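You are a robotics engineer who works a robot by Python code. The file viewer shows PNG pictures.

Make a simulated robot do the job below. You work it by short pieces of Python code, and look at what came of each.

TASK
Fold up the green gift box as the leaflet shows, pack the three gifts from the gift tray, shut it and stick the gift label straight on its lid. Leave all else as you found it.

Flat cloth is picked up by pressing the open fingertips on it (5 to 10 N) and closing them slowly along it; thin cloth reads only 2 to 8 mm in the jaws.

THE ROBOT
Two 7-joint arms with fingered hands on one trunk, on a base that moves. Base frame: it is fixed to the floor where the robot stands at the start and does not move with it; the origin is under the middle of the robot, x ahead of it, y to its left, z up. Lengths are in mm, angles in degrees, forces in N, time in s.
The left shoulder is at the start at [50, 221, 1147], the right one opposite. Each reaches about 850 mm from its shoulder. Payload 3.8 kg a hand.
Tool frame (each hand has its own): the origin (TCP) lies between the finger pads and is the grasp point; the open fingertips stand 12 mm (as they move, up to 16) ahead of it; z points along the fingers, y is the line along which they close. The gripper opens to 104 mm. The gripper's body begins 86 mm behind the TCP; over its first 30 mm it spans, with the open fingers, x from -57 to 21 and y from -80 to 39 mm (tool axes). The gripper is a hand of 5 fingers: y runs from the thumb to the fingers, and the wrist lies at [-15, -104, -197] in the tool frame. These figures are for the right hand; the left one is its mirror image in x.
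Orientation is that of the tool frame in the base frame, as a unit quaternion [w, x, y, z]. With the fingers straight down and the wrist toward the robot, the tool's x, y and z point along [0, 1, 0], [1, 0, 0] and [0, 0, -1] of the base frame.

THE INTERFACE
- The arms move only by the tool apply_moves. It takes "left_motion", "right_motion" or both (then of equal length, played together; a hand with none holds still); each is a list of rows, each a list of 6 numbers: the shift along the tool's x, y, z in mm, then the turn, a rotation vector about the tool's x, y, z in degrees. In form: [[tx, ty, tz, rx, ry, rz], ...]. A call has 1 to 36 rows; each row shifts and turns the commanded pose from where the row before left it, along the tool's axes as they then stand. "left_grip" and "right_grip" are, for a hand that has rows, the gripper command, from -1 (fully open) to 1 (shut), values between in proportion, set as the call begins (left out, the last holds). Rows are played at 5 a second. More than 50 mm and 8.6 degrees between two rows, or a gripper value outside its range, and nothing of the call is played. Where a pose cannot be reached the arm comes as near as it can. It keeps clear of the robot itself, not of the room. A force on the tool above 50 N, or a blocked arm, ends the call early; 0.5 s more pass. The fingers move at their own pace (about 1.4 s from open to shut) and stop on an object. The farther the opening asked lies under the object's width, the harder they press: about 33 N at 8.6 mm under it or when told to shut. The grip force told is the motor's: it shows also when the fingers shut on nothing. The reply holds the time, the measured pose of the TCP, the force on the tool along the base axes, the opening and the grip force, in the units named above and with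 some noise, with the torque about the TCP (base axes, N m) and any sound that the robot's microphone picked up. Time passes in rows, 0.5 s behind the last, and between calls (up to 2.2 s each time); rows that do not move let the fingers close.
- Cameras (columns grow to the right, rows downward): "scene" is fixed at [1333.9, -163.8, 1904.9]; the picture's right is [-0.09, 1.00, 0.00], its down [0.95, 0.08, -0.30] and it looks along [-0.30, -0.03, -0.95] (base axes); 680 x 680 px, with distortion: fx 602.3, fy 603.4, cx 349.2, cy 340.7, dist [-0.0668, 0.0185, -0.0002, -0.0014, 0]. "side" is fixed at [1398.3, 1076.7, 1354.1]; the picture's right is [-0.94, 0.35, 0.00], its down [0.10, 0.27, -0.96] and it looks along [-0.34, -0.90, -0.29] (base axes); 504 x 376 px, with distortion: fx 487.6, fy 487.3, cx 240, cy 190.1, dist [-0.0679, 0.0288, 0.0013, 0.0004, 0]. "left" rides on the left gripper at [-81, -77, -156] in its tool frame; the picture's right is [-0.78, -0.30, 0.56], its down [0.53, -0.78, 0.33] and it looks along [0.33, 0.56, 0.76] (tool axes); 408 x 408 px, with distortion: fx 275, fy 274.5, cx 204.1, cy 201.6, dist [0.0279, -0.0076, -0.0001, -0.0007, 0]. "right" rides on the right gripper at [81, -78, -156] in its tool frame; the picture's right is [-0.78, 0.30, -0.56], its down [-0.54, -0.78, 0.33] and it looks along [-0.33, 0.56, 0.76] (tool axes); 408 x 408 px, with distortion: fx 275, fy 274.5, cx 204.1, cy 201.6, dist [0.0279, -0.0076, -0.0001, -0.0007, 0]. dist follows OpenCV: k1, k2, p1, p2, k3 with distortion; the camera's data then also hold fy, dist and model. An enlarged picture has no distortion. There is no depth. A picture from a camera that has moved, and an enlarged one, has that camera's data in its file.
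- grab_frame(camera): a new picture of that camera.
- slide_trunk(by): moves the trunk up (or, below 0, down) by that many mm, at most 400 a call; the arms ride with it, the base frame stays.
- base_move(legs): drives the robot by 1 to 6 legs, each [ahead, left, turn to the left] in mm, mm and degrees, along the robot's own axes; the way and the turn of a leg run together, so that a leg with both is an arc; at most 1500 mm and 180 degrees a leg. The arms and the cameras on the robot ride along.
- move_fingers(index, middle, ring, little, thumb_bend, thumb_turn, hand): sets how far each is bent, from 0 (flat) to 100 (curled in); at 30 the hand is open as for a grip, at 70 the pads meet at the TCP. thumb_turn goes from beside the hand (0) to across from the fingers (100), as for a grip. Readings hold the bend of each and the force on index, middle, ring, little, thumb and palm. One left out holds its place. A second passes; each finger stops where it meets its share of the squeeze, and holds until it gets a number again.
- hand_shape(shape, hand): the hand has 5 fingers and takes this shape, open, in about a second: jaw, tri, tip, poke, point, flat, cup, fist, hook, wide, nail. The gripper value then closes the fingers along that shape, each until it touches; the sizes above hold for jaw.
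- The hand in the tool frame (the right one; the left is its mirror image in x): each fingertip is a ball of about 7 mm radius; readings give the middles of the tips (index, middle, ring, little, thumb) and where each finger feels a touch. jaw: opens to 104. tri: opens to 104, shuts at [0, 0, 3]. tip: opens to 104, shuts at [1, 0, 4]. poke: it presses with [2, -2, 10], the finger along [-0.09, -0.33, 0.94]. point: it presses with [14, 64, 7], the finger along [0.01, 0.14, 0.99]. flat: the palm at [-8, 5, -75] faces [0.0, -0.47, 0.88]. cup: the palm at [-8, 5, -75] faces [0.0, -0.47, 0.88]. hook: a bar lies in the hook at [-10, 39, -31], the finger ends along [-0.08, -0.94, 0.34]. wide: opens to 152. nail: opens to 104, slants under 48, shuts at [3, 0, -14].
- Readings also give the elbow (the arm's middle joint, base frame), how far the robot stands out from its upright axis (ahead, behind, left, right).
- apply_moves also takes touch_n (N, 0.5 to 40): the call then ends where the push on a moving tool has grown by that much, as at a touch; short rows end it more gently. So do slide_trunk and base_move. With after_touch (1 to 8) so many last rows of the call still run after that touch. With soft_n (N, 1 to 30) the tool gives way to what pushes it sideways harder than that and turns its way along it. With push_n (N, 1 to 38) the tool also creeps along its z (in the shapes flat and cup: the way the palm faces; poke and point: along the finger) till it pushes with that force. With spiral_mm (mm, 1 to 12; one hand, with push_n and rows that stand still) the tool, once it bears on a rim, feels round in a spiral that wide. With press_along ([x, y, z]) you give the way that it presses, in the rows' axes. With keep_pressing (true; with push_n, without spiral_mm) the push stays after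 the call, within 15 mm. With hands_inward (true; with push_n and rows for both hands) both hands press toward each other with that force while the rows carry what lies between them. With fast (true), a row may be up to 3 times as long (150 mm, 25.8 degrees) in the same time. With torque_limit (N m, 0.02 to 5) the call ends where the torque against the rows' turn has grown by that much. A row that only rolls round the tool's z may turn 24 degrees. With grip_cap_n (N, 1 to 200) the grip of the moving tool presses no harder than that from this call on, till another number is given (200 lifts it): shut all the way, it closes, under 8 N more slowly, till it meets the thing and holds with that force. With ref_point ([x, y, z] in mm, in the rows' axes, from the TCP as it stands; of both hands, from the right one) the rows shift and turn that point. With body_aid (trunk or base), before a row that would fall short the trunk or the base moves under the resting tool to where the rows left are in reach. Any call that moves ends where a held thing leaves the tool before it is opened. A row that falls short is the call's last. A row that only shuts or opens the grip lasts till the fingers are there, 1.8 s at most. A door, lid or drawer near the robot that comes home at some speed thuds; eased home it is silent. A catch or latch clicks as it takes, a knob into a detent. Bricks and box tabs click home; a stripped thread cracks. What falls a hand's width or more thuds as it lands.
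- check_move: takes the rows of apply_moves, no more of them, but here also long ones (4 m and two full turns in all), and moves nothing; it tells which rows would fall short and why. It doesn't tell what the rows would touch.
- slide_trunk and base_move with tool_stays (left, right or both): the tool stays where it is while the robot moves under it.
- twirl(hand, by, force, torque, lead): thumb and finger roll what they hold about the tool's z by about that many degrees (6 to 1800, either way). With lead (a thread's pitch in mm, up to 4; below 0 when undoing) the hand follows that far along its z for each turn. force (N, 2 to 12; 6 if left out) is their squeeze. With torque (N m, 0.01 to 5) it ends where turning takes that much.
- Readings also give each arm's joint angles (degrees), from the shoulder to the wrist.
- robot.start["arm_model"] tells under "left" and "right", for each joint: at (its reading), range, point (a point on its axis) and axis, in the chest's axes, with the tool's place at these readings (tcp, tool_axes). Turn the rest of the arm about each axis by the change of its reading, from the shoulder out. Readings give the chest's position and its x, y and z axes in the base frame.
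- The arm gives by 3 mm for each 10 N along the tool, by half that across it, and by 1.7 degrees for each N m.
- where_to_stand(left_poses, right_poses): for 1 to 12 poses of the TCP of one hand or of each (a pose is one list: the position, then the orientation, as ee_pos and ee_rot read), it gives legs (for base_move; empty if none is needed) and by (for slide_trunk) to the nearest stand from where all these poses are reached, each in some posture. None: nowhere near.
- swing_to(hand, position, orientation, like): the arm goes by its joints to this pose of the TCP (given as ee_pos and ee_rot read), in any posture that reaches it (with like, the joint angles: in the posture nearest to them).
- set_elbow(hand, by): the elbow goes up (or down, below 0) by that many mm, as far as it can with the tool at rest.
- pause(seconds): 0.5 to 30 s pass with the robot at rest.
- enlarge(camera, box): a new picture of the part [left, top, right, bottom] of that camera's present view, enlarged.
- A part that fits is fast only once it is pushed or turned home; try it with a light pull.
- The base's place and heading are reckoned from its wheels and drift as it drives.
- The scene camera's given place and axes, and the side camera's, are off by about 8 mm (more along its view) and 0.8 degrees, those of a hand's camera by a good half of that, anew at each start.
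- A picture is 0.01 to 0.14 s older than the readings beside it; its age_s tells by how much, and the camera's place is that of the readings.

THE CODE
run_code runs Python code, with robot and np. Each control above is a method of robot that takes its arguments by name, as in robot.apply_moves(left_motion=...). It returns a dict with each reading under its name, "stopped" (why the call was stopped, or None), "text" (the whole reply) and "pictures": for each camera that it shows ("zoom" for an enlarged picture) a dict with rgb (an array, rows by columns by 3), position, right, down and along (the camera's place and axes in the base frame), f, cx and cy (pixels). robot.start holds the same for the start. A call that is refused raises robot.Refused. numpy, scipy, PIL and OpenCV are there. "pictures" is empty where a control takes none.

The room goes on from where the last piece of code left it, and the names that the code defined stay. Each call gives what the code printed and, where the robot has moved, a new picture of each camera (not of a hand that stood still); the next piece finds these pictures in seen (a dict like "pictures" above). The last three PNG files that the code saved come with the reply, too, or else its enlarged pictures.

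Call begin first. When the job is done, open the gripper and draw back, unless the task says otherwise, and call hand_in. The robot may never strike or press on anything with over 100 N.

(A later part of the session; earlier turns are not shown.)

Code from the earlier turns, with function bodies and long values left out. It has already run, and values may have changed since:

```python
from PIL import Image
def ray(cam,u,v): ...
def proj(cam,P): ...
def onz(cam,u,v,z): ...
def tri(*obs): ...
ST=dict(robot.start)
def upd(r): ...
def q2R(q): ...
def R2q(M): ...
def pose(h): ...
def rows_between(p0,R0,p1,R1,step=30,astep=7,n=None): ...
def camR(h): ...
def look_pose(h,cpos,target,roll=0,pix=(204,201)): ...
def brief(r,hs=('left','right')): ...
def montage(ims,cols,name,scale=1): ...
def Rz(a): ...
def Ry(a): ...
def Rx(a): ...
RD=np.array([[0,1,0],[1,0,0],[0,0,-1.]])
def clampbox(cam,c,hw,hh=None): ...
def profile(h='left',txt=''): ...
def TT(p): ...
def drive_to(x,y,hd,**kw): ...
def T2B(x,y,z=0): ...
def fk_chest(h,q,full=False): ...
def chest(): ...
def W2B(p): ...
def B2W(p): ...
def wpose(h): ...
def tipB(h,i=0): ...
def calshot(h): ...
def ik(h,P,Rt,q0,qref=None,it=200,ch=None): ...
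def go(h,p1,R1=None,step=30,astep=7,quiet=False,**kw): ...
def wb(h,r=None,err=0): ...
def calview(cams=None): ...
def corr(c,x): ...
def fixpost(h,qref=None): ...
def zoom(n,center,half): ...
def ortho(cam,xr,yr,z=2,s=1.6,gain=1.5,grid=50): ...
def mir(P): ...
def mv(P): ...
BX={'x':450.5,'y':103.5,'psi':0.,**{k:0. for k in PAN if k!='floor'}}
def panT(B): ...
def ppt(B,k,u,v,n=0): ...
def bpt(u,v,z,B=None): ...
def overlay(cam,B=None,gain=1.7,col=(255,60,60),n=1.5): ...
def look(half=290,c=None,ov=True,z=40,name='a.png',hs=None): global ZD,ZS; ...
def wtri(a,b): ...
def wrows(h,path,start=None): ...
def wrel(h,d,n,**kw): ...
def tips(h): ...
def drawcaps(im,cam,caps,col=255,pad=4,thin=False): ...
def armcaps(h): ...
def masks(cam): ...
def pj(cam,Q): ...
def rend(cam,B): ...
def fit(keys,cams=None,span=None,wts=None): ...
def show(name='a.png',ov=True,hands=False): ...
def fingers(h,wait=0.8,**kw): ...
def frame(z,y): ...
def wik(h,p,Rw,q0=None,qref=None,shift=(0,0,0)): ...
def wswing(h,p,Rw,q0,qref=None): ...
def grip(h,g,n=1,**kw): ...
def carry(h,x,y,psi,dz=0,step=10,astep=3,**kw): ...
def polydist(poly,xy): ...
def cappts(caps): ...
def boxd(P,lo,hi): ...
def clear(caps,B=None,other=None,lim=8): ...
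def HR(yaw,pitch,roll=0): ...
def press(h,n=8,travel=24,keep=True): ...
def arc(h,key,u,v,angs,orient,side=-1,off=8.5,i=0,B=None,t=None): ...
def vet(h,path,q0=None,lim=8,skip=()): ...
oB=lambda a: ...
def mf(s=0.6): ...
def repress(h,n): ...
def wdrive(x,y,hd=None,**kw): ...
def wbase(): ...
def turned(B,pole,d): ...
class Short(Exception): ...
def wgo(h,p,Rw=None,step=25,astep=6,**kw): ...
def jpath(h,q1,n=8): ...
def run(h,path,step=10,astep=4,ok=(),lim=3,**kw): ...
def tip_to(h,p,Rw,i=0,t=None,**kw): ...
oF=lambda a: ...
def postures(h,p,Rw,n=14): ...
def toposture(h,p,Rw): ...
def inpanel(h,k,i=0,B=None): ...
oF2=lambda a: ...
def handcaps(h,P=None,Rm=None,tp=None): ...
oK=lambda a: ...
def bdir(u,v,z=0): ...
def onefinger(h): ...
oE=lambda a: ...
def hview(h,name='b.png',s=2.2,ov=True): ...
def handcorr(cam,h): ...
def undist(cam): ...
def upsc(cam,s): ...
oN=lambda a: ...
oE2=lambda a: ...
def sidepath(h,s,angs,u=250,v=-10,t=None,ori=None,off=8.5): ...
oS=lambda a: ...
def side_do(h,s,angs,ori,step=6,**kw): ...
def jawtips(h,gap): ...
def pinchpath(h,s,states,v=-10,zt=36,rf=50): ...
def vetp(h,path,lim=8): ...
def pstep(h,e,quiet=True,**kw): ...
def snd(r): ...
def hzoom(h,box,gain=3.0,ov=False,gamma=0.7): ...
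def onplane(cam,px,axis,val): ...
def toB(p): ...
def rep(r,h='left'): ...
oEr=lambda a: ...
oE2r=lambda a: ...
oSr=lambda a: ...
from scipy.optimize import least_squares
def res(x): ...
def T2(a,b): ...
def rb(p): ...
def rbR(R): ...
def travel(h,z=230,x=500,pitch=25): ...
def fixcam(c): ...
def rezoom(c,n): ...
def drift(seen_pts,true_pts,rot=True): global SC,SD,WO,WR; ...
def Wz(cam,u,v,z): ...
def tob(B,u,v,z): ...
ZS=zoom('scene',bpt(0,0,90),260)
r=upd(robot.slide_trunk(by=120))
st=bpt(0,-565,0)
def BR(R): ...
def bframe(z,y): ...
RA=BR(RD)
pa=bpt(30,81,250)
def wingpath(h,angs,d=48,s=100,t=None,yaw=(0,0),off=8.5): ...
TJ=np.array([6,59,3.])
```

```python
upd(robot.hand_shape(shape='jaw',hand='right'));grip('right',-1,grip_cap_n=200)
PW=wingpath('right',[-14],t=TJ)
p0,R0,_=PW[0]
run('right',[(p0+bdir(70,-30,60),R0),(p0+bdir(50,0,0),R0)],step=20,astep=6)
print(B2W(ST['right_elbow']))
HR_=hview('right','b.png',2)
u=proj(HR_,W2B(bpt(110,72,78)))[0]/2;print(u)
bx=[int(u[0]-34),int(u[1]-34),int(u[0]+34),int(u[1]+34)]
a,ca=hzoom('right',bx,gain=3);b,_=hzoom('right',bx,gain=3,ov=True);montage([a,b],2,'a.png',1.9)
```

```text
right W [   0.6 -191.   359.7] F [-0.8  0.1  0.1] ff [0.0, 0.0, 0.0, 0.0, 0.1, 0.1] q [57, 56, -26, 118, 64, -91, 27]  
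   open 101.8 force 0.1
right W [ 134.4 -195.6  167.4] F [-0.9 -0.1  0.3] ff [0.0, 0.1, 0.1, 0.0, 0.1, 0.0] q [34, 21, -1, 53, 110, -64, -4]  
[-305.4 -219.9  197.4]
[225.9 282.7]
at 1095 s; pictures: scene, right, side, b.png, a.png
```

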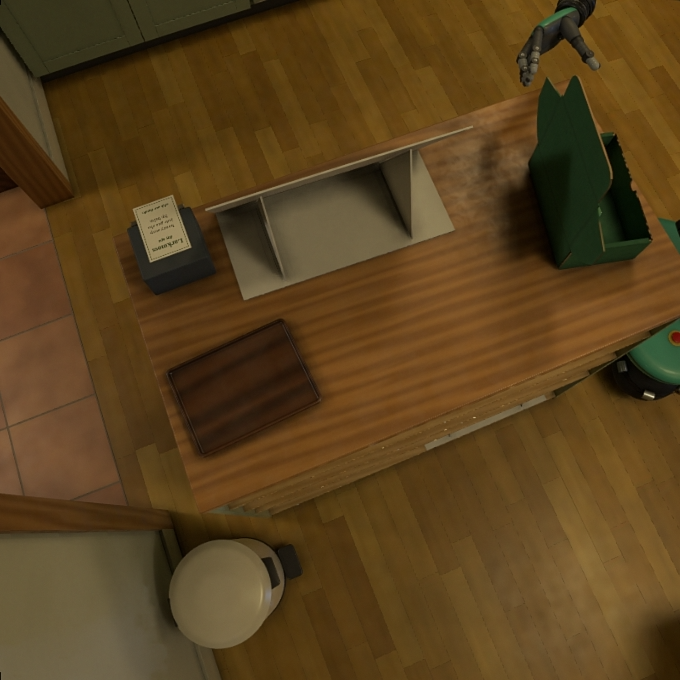

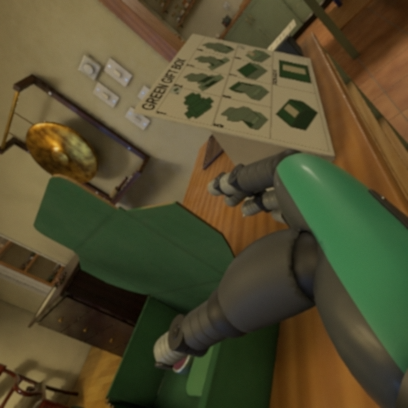

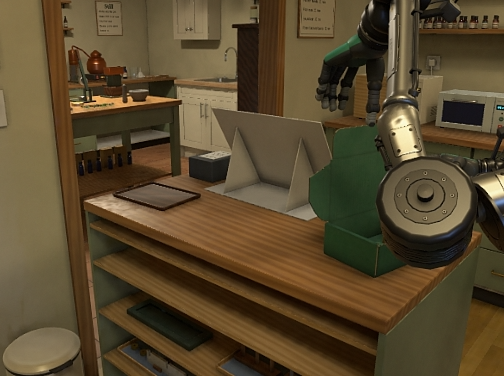

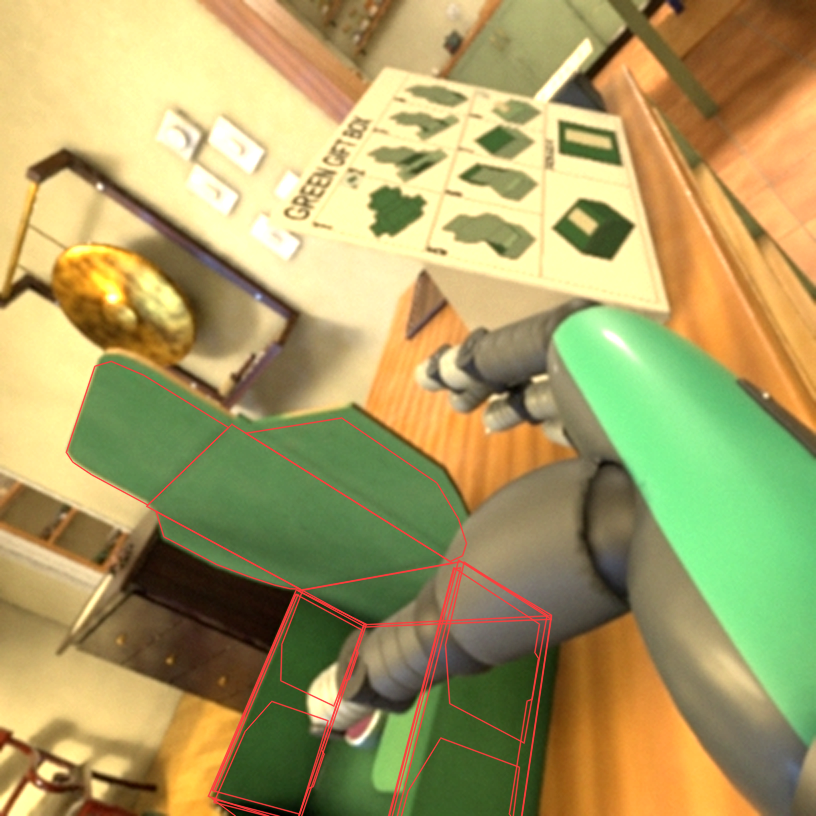

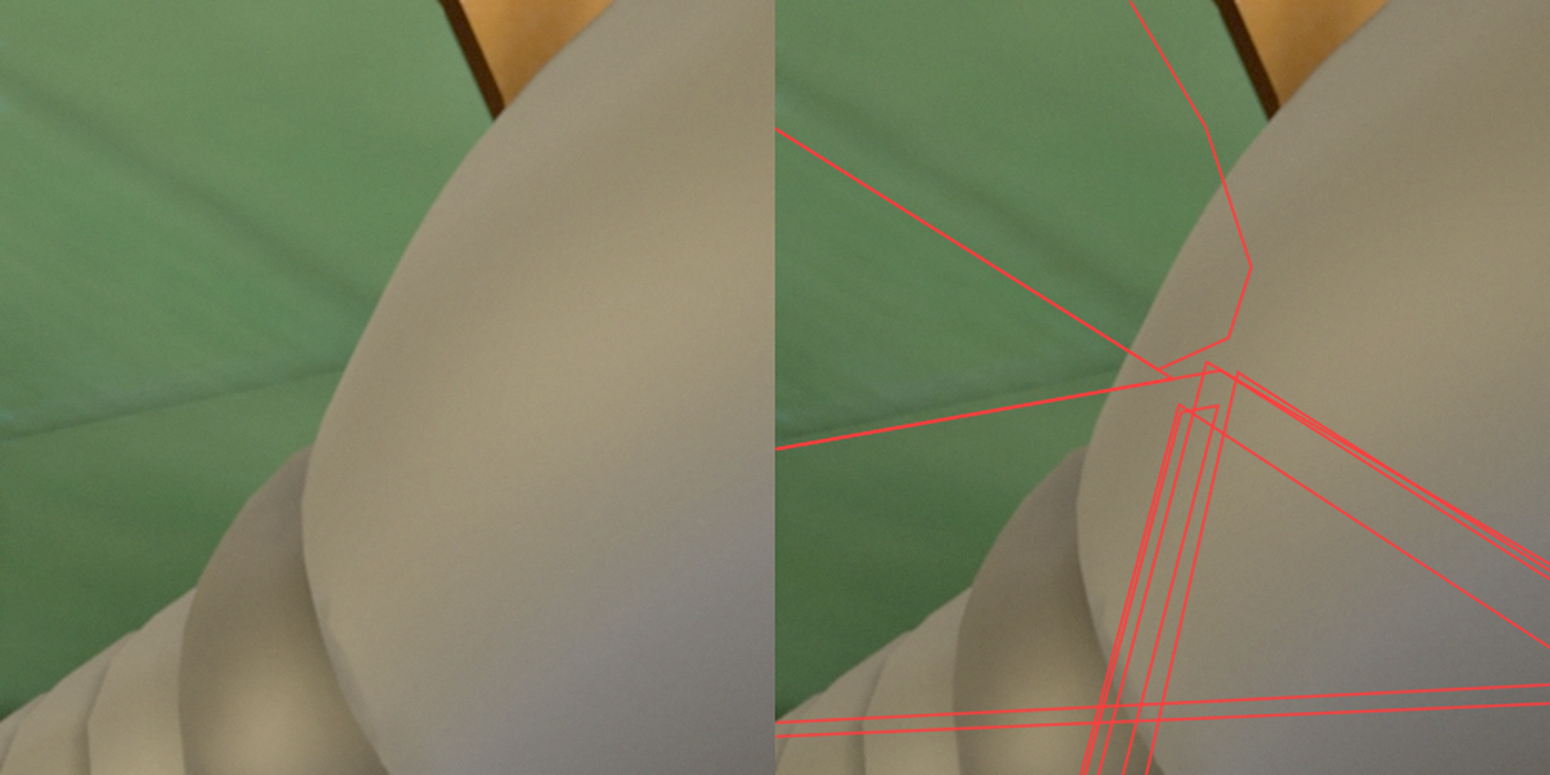

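```python
run('right',[(p0+bdir(10,-130,-20),R0)],step=20,ok='*') if False else None
run('right',[(bpt(190,-70,150),BR(HR(40,20)))],step=20,astep=6)
upd(robot.hand_shape(shape='jaw',hand='left'))
run('left',[(bpt(-190,-70,150),BR(HR(-40,20)))],step=20,astep=6)
HR_=hview('right','b.png',2.2);HL=hview('left','c.png',2.2)
ims=[]
for h,cam,sg in(('left',HL,-1),('right',HR_,1)):
    u=proj(cam,W2B(bpt(110*sg,72,78)))[0]/2.2;print(u)
    bx=[int(u[0]-34),int(u[1]-34),int(u[0]+34),int(u[1]+34)]
    a,ca=hzoom(h,bx,gain=3);ims.append(a)
montage(ims,2,'a.png',1.9)
```

```text
right W [  28.  -157.9  149.3] F [-0.3 -0.3  0.4] ff [0.0, 0.0, 0.0, 0.1, 0.1, 0.1] q [19, 49, -17, 112, 64, -57, -12]  
left W [116.7 208.7 149.3] F [-0.6  0.3 -0.5] ff [0.0, 0.0, 0.0, 0.1, 0.0, 0.1] q [19, 45, -16, 111, 63, -60, -14]  
[200.1 190.7]
[203.4 187.2]
at 1102 s; pictures: scene, right, left, side, b.png, c.png, a.png
```

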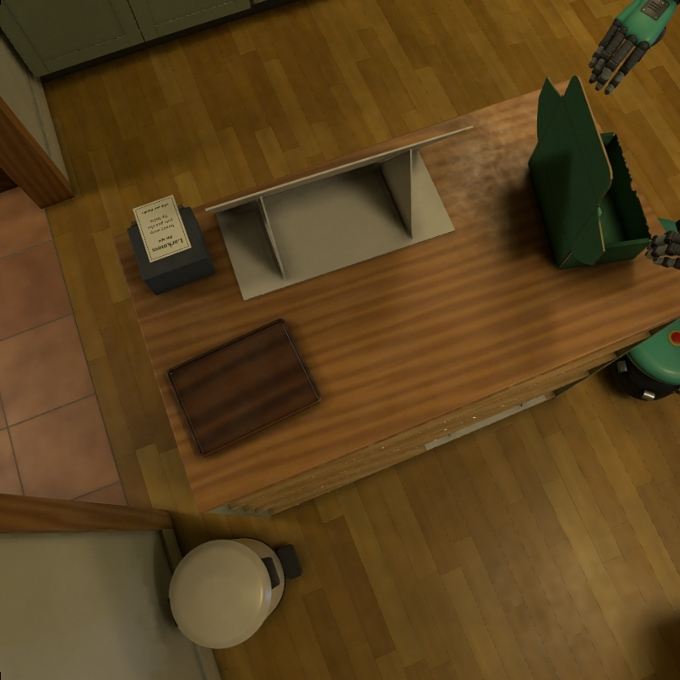

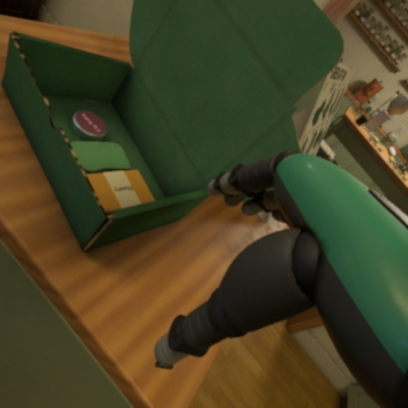

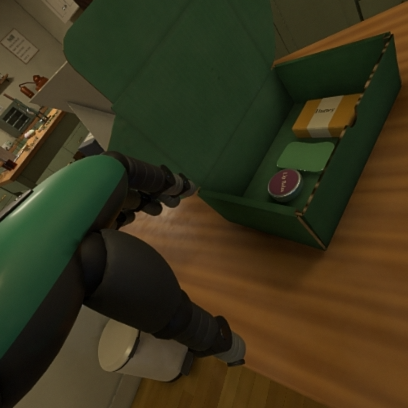

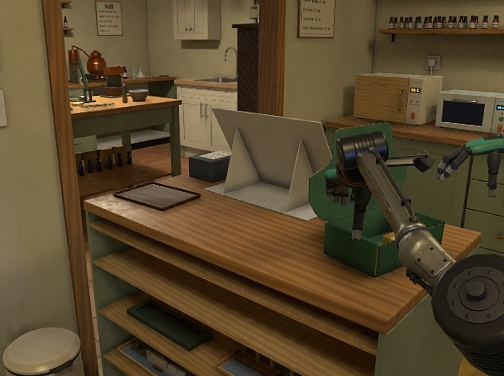

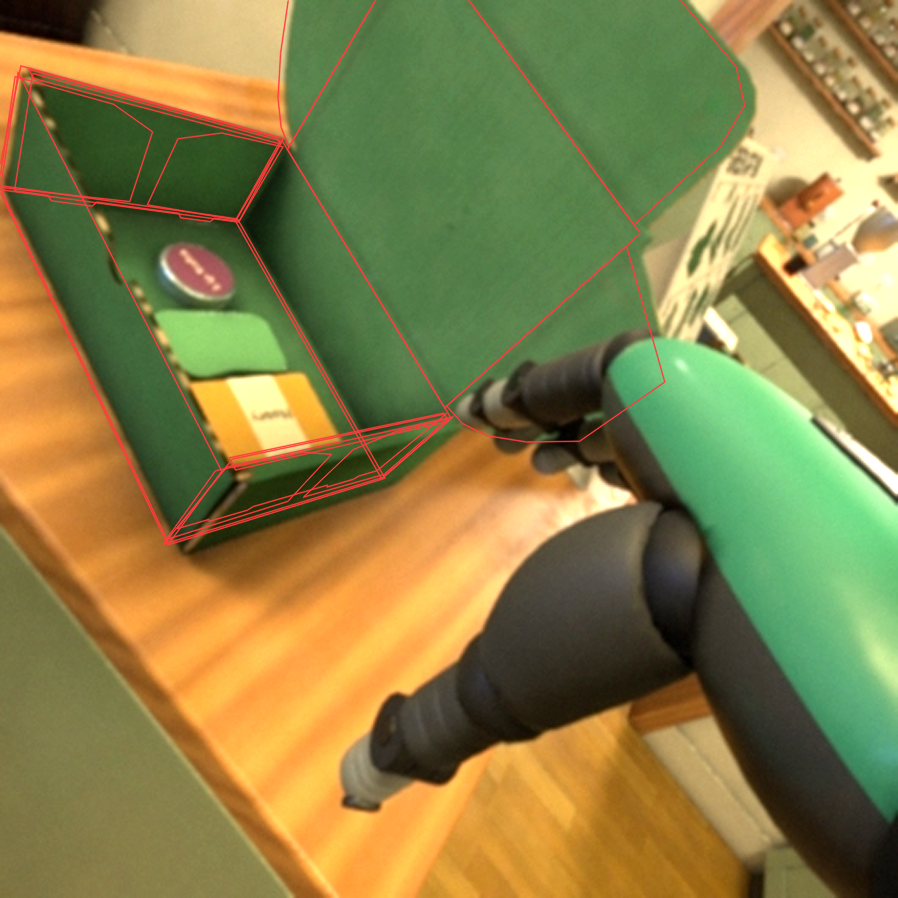

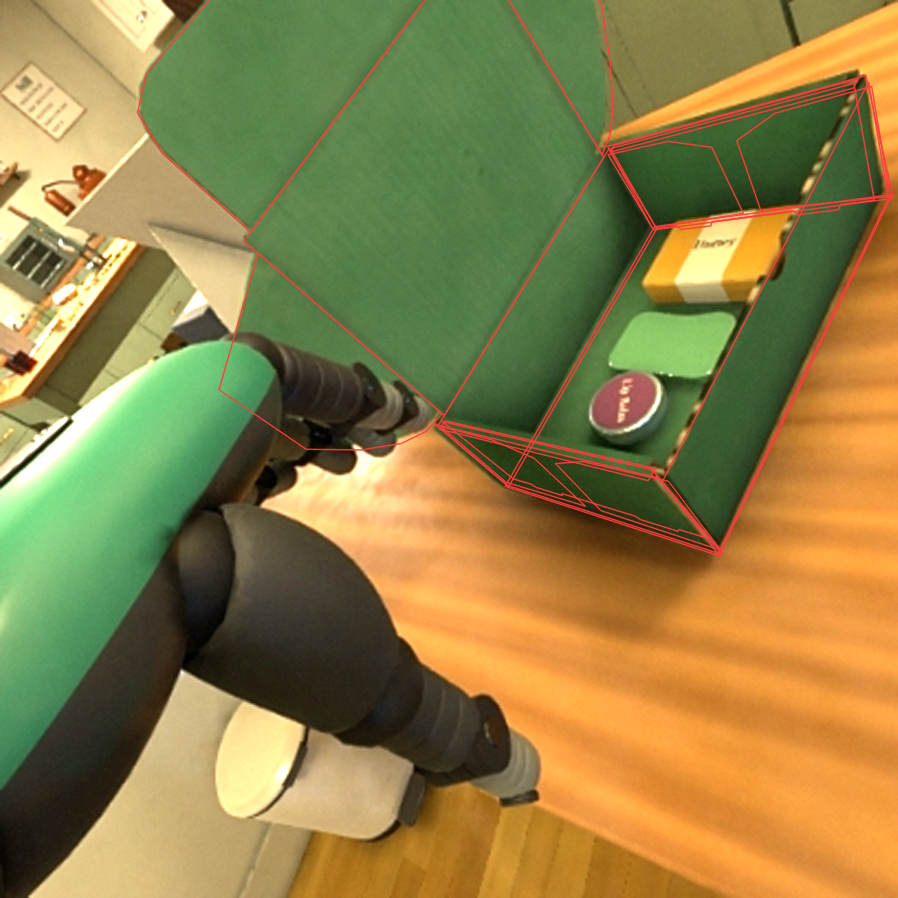

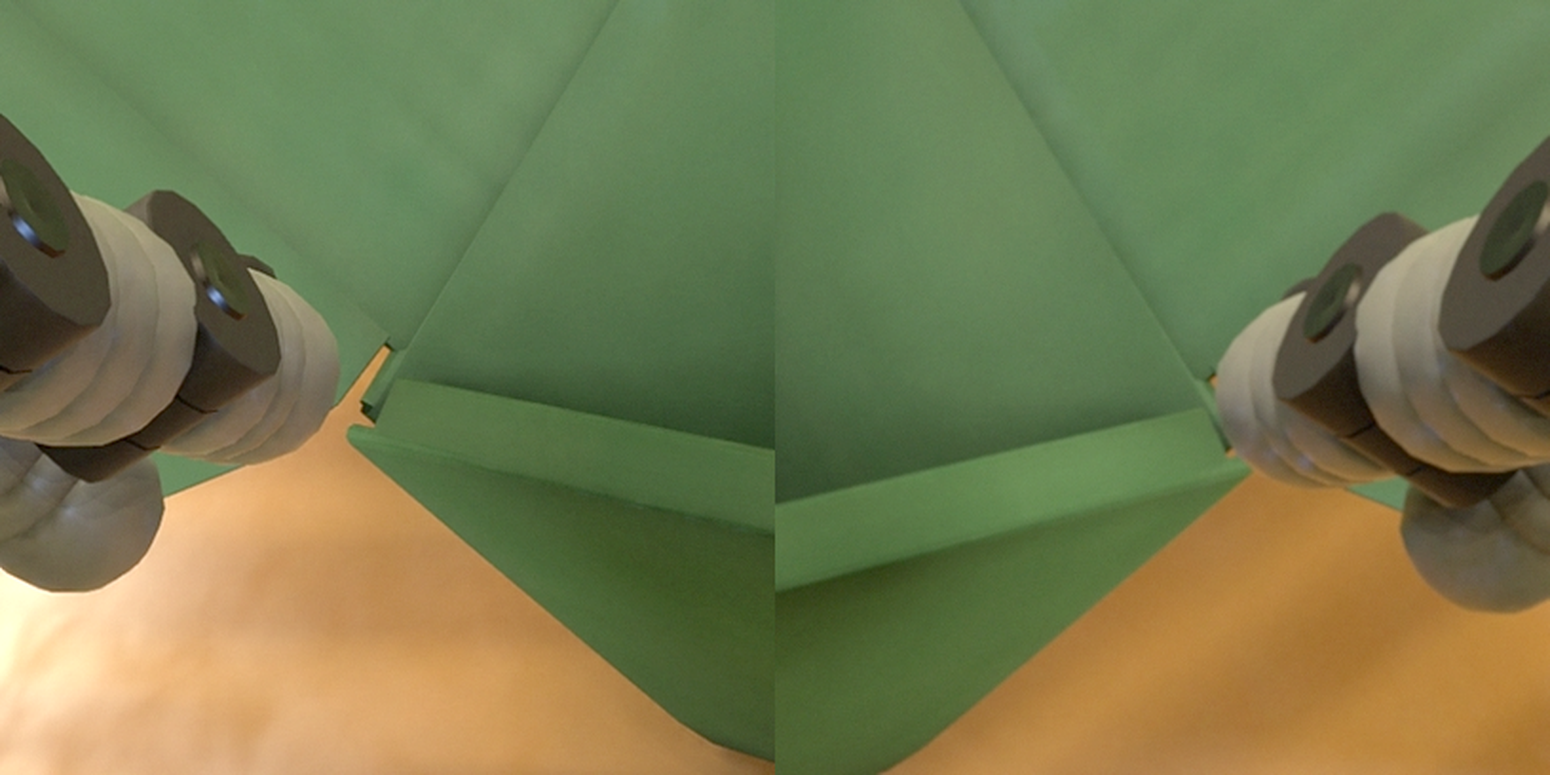

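```python
def locate(obs,apply=True):
    "obs: (cam,px,box point). Finds the box pose as the hand cameras see it."
    def res(x):
        B=dict(BX,x=x[0],y=x[1],psi=x[2]);out=[]
        for cam,px,q in obs:
            P=W2B(tob(B,*q));d=np.linalg.norm(P-cam['position']);out+=list((proj(cam,P)[0]-px)*d/cam['f'])
        return out
    s=least_squares(res,[BX['x'],BX['y'],BX['psi']]);print(np.round(s.x,2),np.round(s.fun,1))
    if apply:
        B=dict(BX,x=s.x[0],y=s.x[1],psi=s.x[2]);drift([tob(B,-100,0,0),tob(B,100,0,0)],[bpt(-100,0,0),bpt(100,0,0)])
lt=toB(ppt(BX,'lid',105.3,293,1.5));print(lt)
locate([(HR_,(188,553),(117,-75.5,0)),(HR_,(392,487),(117,75.5,0)),(HR_,(648,236),lt),(HR_,(24,70),(-116,-75.5,78)),
        (HL,(716,551),(-117,-75.5,0)),(HL,(507,485),(-117,75.5,0)),(HL,(245,236),lt*[-1,1,1]),(HL,(857,70),(116,-75.5,78))])
HR_=hview('right','b.png',2.2);HL=hview('left','c.png',2.2)
```

```text
[105.3  80.6 219.9]
[ 143.4    5.4 -102.2] [-2.7  2.8  1.  -2.  -0.3  1.1  2.7 -1.   2.2  1.2 -2.3  1.8 -0.2  0.6 -1.  -2.6]
shift [ 3.4 -4.6] turn 1.04 left over [[0.0, 0.0], [0.0, -0.0]]
at 1102 s; pictures: b.png, c.png
```

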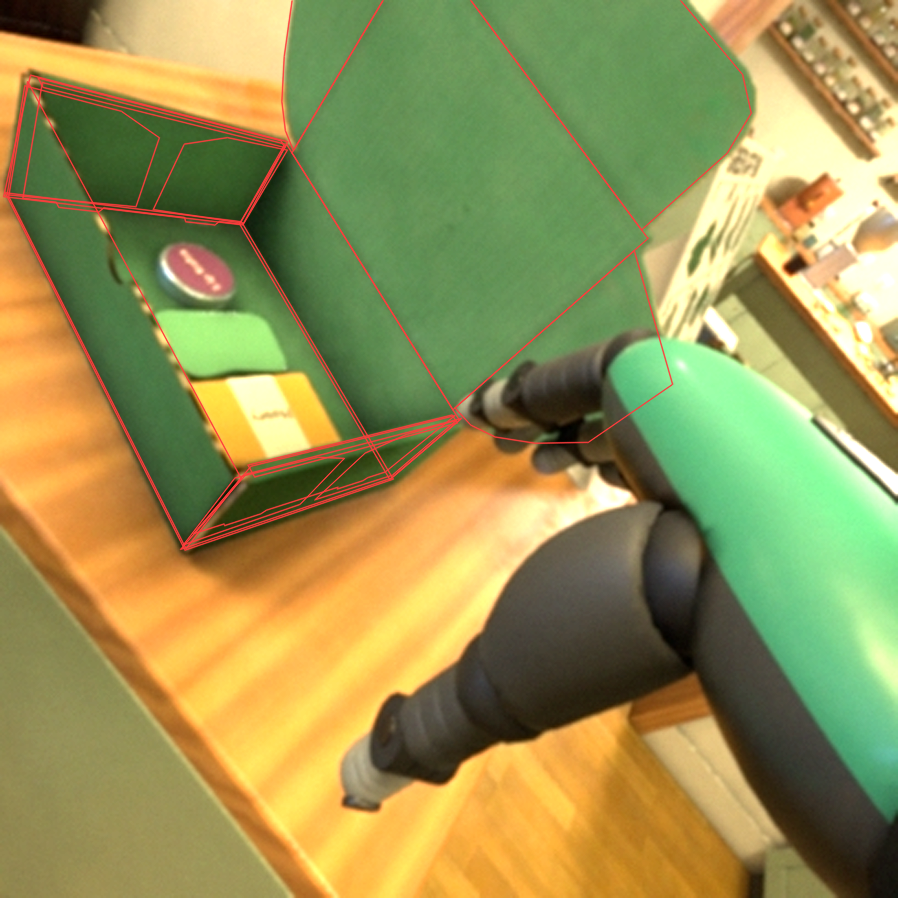

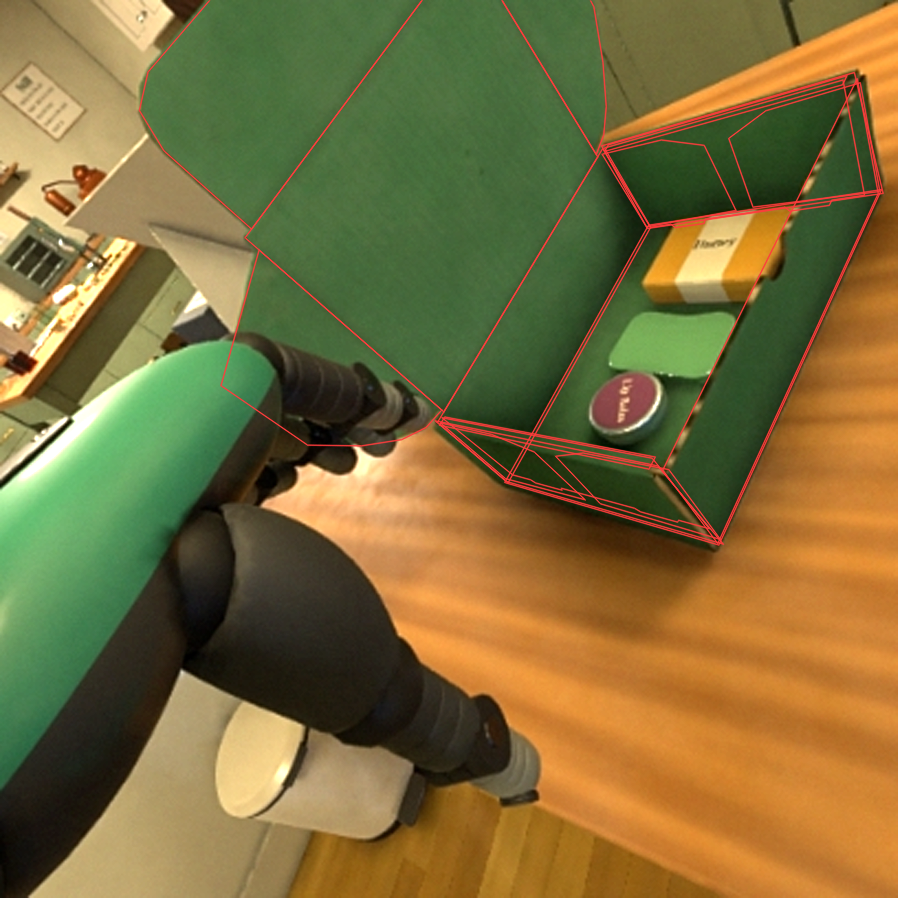

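```python
def holdtuck(h,u,n=7):
    grip(h,1-44/52,grip_cap_n=26)
    pa=ppt(BX,'tuck',u,293+30);RA=BR(HR(0,33));sg=1 if h=='right' else -1
    run(h,[(bpt(150*sg,-40,320),BR(HR(15*sg,30))),(pa+[0,0,68]+bdir(0,-20),RA),(pa+[0,0,60],RA),(pa,RA)],step=16,astep=5)
    grip(h,0.75,grip_cap_n=26);grip(h,1,2)
    r=repress(h,n);mf()
holdtuck('left',42)
look(260,c=bpt(0,0,150));show(hands=True)
HR_=hview('right','b.png',2)
```

```text
left W [118.6 213.6 151.5] F [-0.2  0.2  0.1] ff [0.1, 0.1, 0.0, 0.0, 0.0, 0.1] q [20, 45, -16, 110, 63, -60, -14]  
   open 44.2 force 0.1
left W [210.  -49.4 249. ] F [-0.2  0.5  0.2] ff [0.1, 0.0, 0.0, 0.1, 0.0, 0.0] q [86, -1, -72, 50, 44, -74, 51]  
left W [210.1 -49.7 249.5] F [-0.2  0.6  0.1] ff [0.0, 0.0, 0.1, 0.0, 0.2, 0.0] q [86, -1, -72, 50, 44, -74, 51]  
   open 14.9 force 0.0
left W [210.4 -49.5 249. ] F [ 0.3  0.3 -0.1] ff [15.0, 5.5, 2.1, 0.8, 23.3, 0.0] q [86, -1, -72, 50, 44, -74, 51]  
   open 0.3 force 26.1
left W [209.8 -49.4 248.5] F [0.8 0.6 6.3] ff [15.9, 6.6, 2.4, 0.6, 25.2, 0.0] q [86, -1, -72, 50, 44, -74, 50]  
   mean F: L [0.38, 0.95, 6.61] [15.8, 6.4, 2.3, 0.8, 25.2, 0.0]  R [-0.07, -0.06, 0.33] [0.0, 0.0, 0.0, 0.0, 0.0, 0.1]
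at 1115 s; pictures: scene, left, side, a.png, b.png
```

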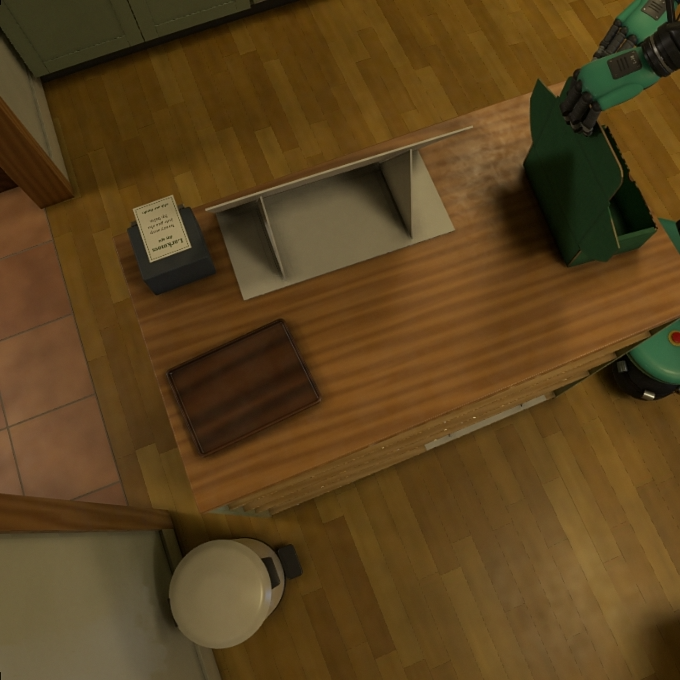

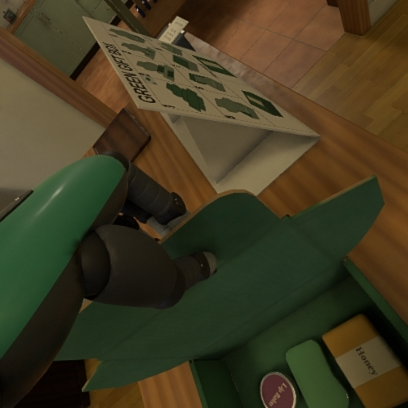

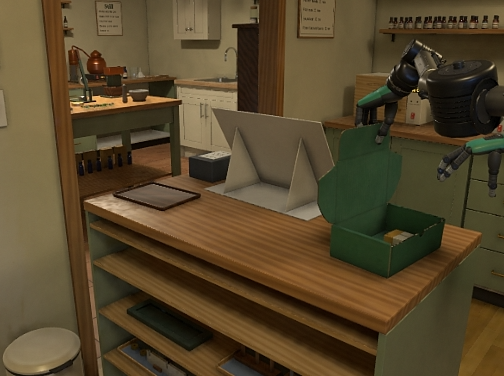

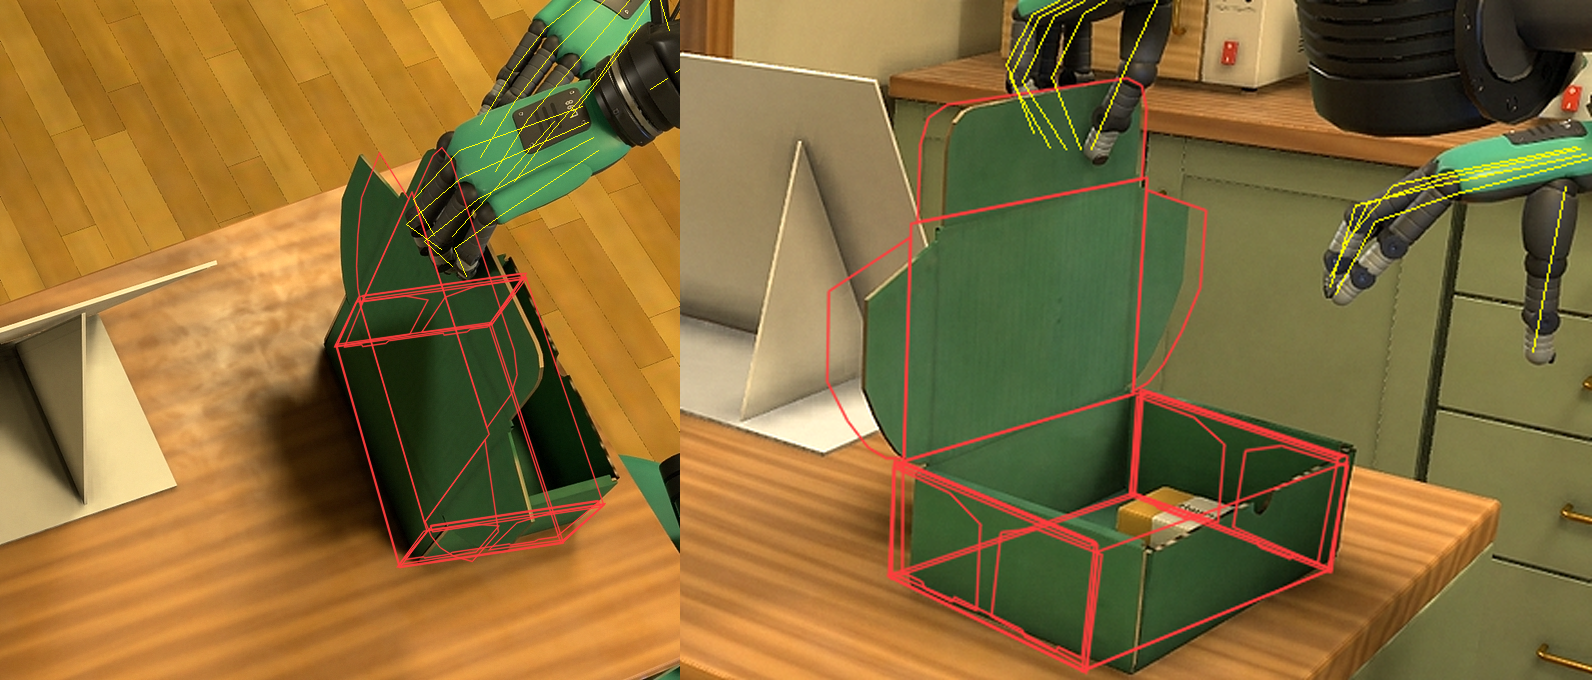

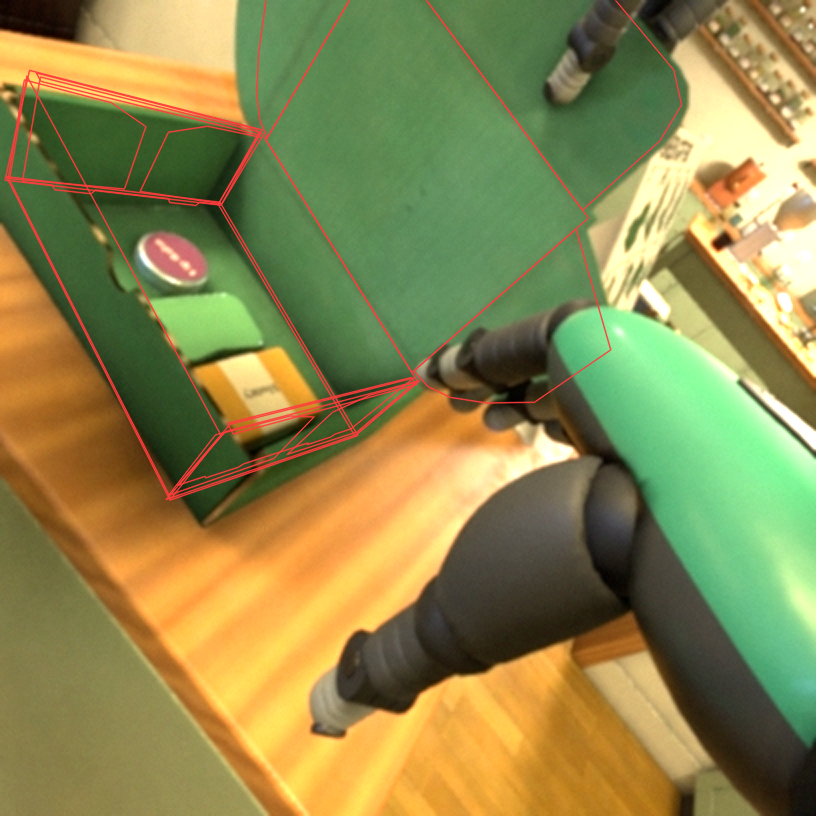

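```python
BX.update(turned(BX,wpose('left')[0],6))
fit(['x','y','psi'],span=(4,2,1,0.5));fit(['lid','tuck'],span=(2,1,0.5))
print(inpanel('left','tuck',4),inpanel('left','tuck',0))
TJ=np.array(ST['right_fingertips'][0]);print(TJ)
PW=wingpath('right',[-16],t=TJ);p0,R0,_=PW[0]
run('right',[(p0+bdir(70,-30,10),R0),(p0+bdir(45,0,0),R0),(p0,R0)],step=18,astep=6)
look(260,c=bpt(0,0,150));show(hands=True)
HL=hview('left','b.png',2)
```

```text
{'x': 133.7, 'y': 0.9, 'psi': -96.4}
{'lid': 0.5, 'tuck': 5.0}
[ 41.6 319.3   3.6] [ 47.7 316.7  -7.1]
[ 6.4 58.2  2.8]
Traceback (most recent call last):
  File "code158", line 6, in <module>
    run('right',[(p0+bdir(70,-30,10),R0),(p0+bdir(45,0,0),R0),(p0,R0)],step=18,astep=6)
    ~~~^^^^^^^^^^^^^^^^^^^^^^^^^^^^^^^^^^^^^^^^^^^^^^^^^^^^^^^^^^^^^^^^^^^^^^^^^^^^^^^^
  File "code48", line 17, in run
    return _run0(h,path,step=step,astep=astep,**kw)
  File "code46", line 10, in run
    if not tx.startswith('every'): raise Short(tx.split('\n')[0]+' of %d'%len(rows))
                                   ^^^^^^^^^^^^^^^^^^^^^^^^^^^^^^^^^^^^^^^^^^^^^^^^^
Short: right hand would fall short: row 18, 19 (row 18: the arm is stretched; short by 7.0 mm and 0.0 degrees; another posture of the arm reaches the last pose; with body_aid the robot looks for a place from which the rows are in reach) of 22
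at 1115 s; pictures: scene, side
```

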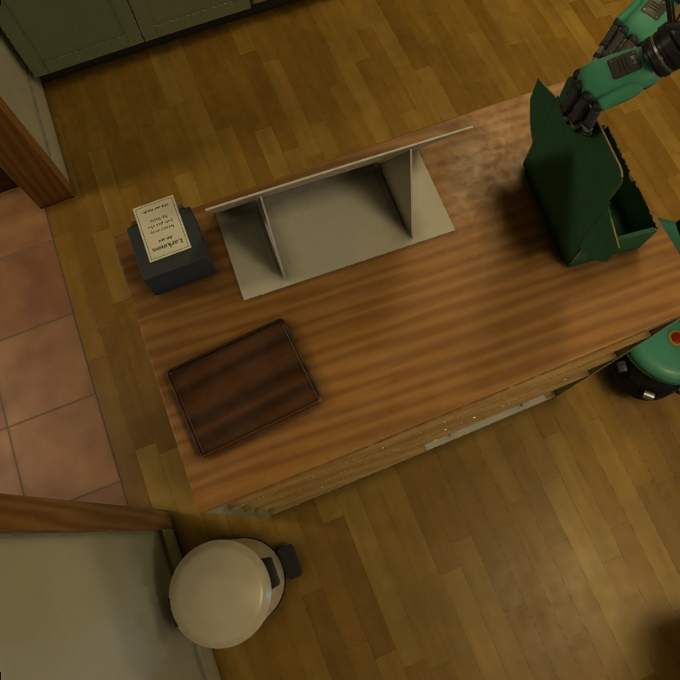

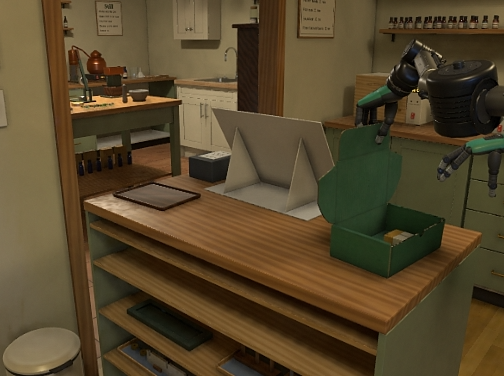

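```python
BX.update(lid=1,tuck=2)
PW=wingpath('right',[-14],t=TJ,yaw=(10,18));p0,R0,_=PW[0]
run('right',[(p0+bdir(55,-45,10),R0),(p0+bdir(32,0,0),R0),(p0,R0)],step=18,astep=6,lim=2)
look(260,c=bpt(0,0,150));show(hands=True)
HL=hview('left','b.png',2)
```

```text
right W [ 157.2 -146.9  163.9] F [-0.3 -0.2  0.9] ff [0.1, 0.0, 0.0, 0.1, 0.0, 0.0] q [34, 16, -4, 54, 108, -57, -3]
at 1121 s; pictures: scene, right, side, a.png, b.png
```

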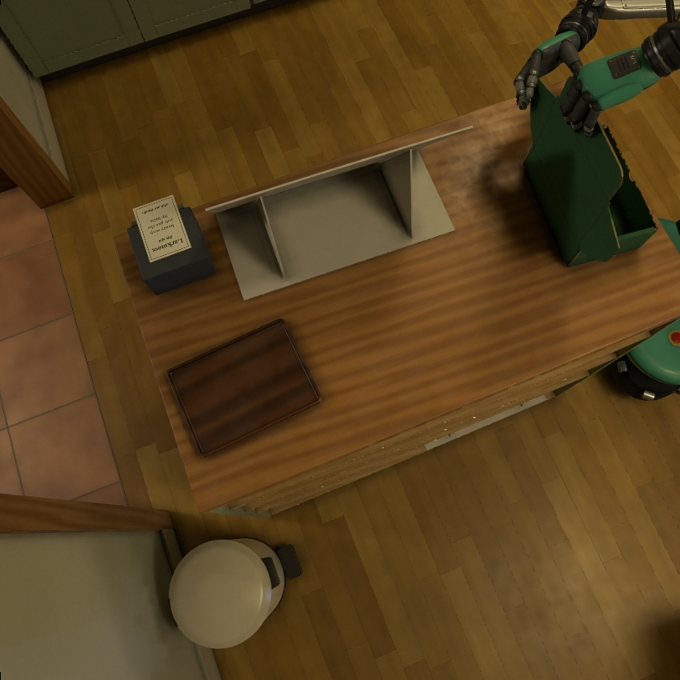

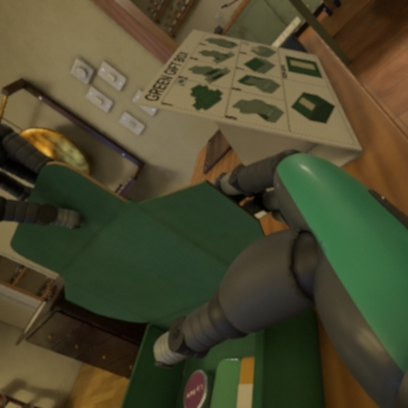

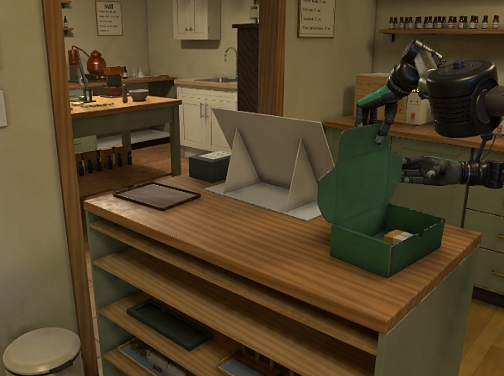

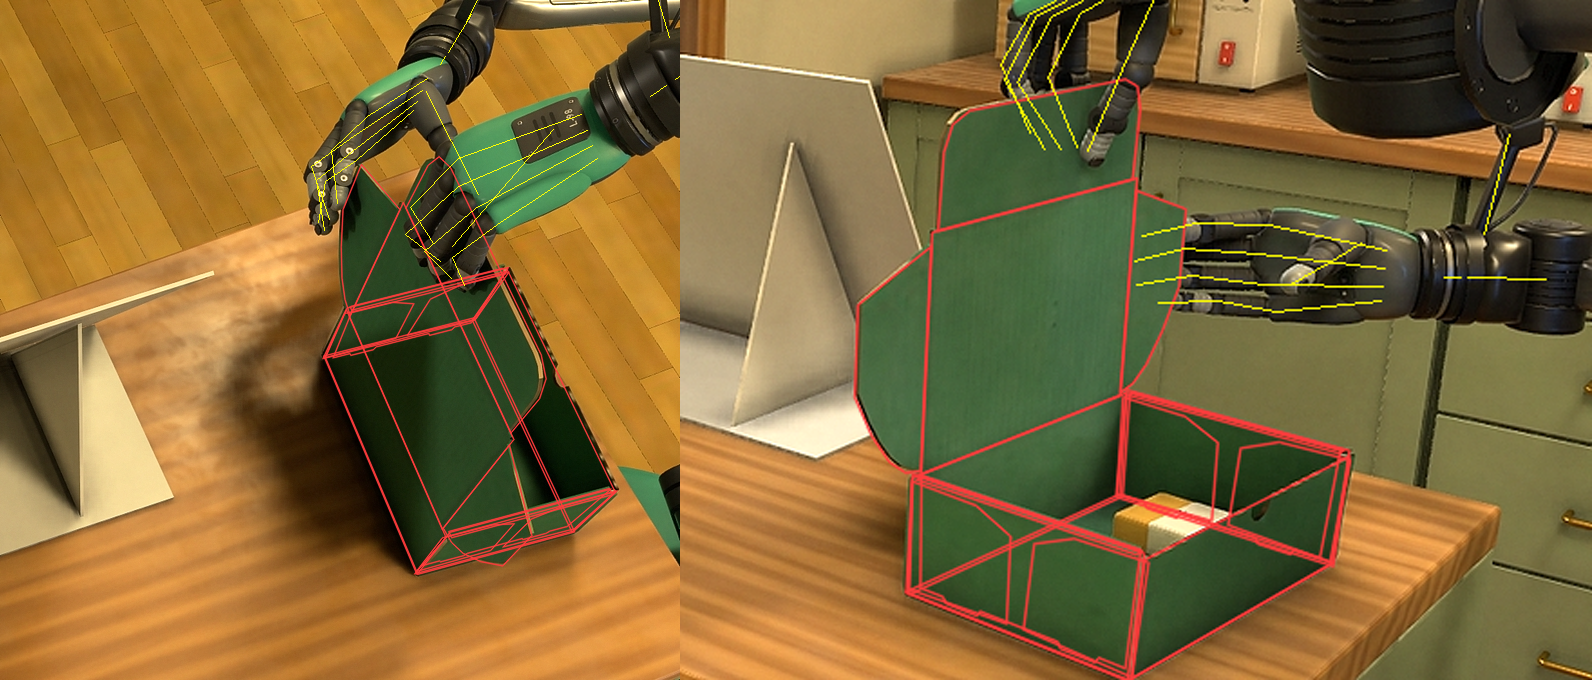

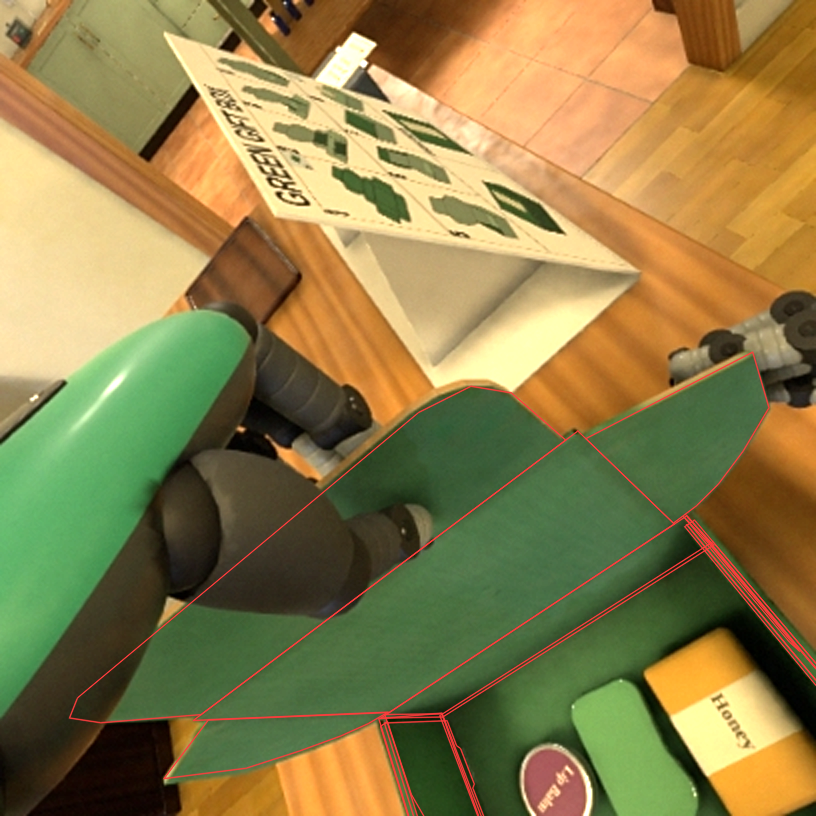

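```python
def wing_do(h,angs,step=5,**kw):
    key='wr' if h=='right' else 'wl'
    P=wingpath(h,angs,t=np.array(ST[h+'_fingertips'][0]),yaw=(10,18),**kw)
    run(h,P,step=step,ok=[('f',key)]);BX[key]=angs[-1];mf()
wing_do('right',[0,10,20,32,45])
look(260,c=bpt(0,0,150));show(hands=True)
HL=hview('left','b.png',2)
```

```text
right W [ 113.9 -132.9  172.6] F [ 2.6 -1.  -0.5] ff [1.5, 0.8, 0.1, 0.0, 0.1, 0.0] q [20, 20, -4, 76, 107, -48, 5]  
   mean F: L [-0.81, 1.87, 7.24] [18.7, 3.8, 2.3, 1.4, 27.4, 0.0]  R [2.07, -1.07, -0.09] [1.2, 1.1, 0.1, 0.0, 0.0, 0.0]
at 1125 s; pictures: scene, right, side, a.png, b.png
```

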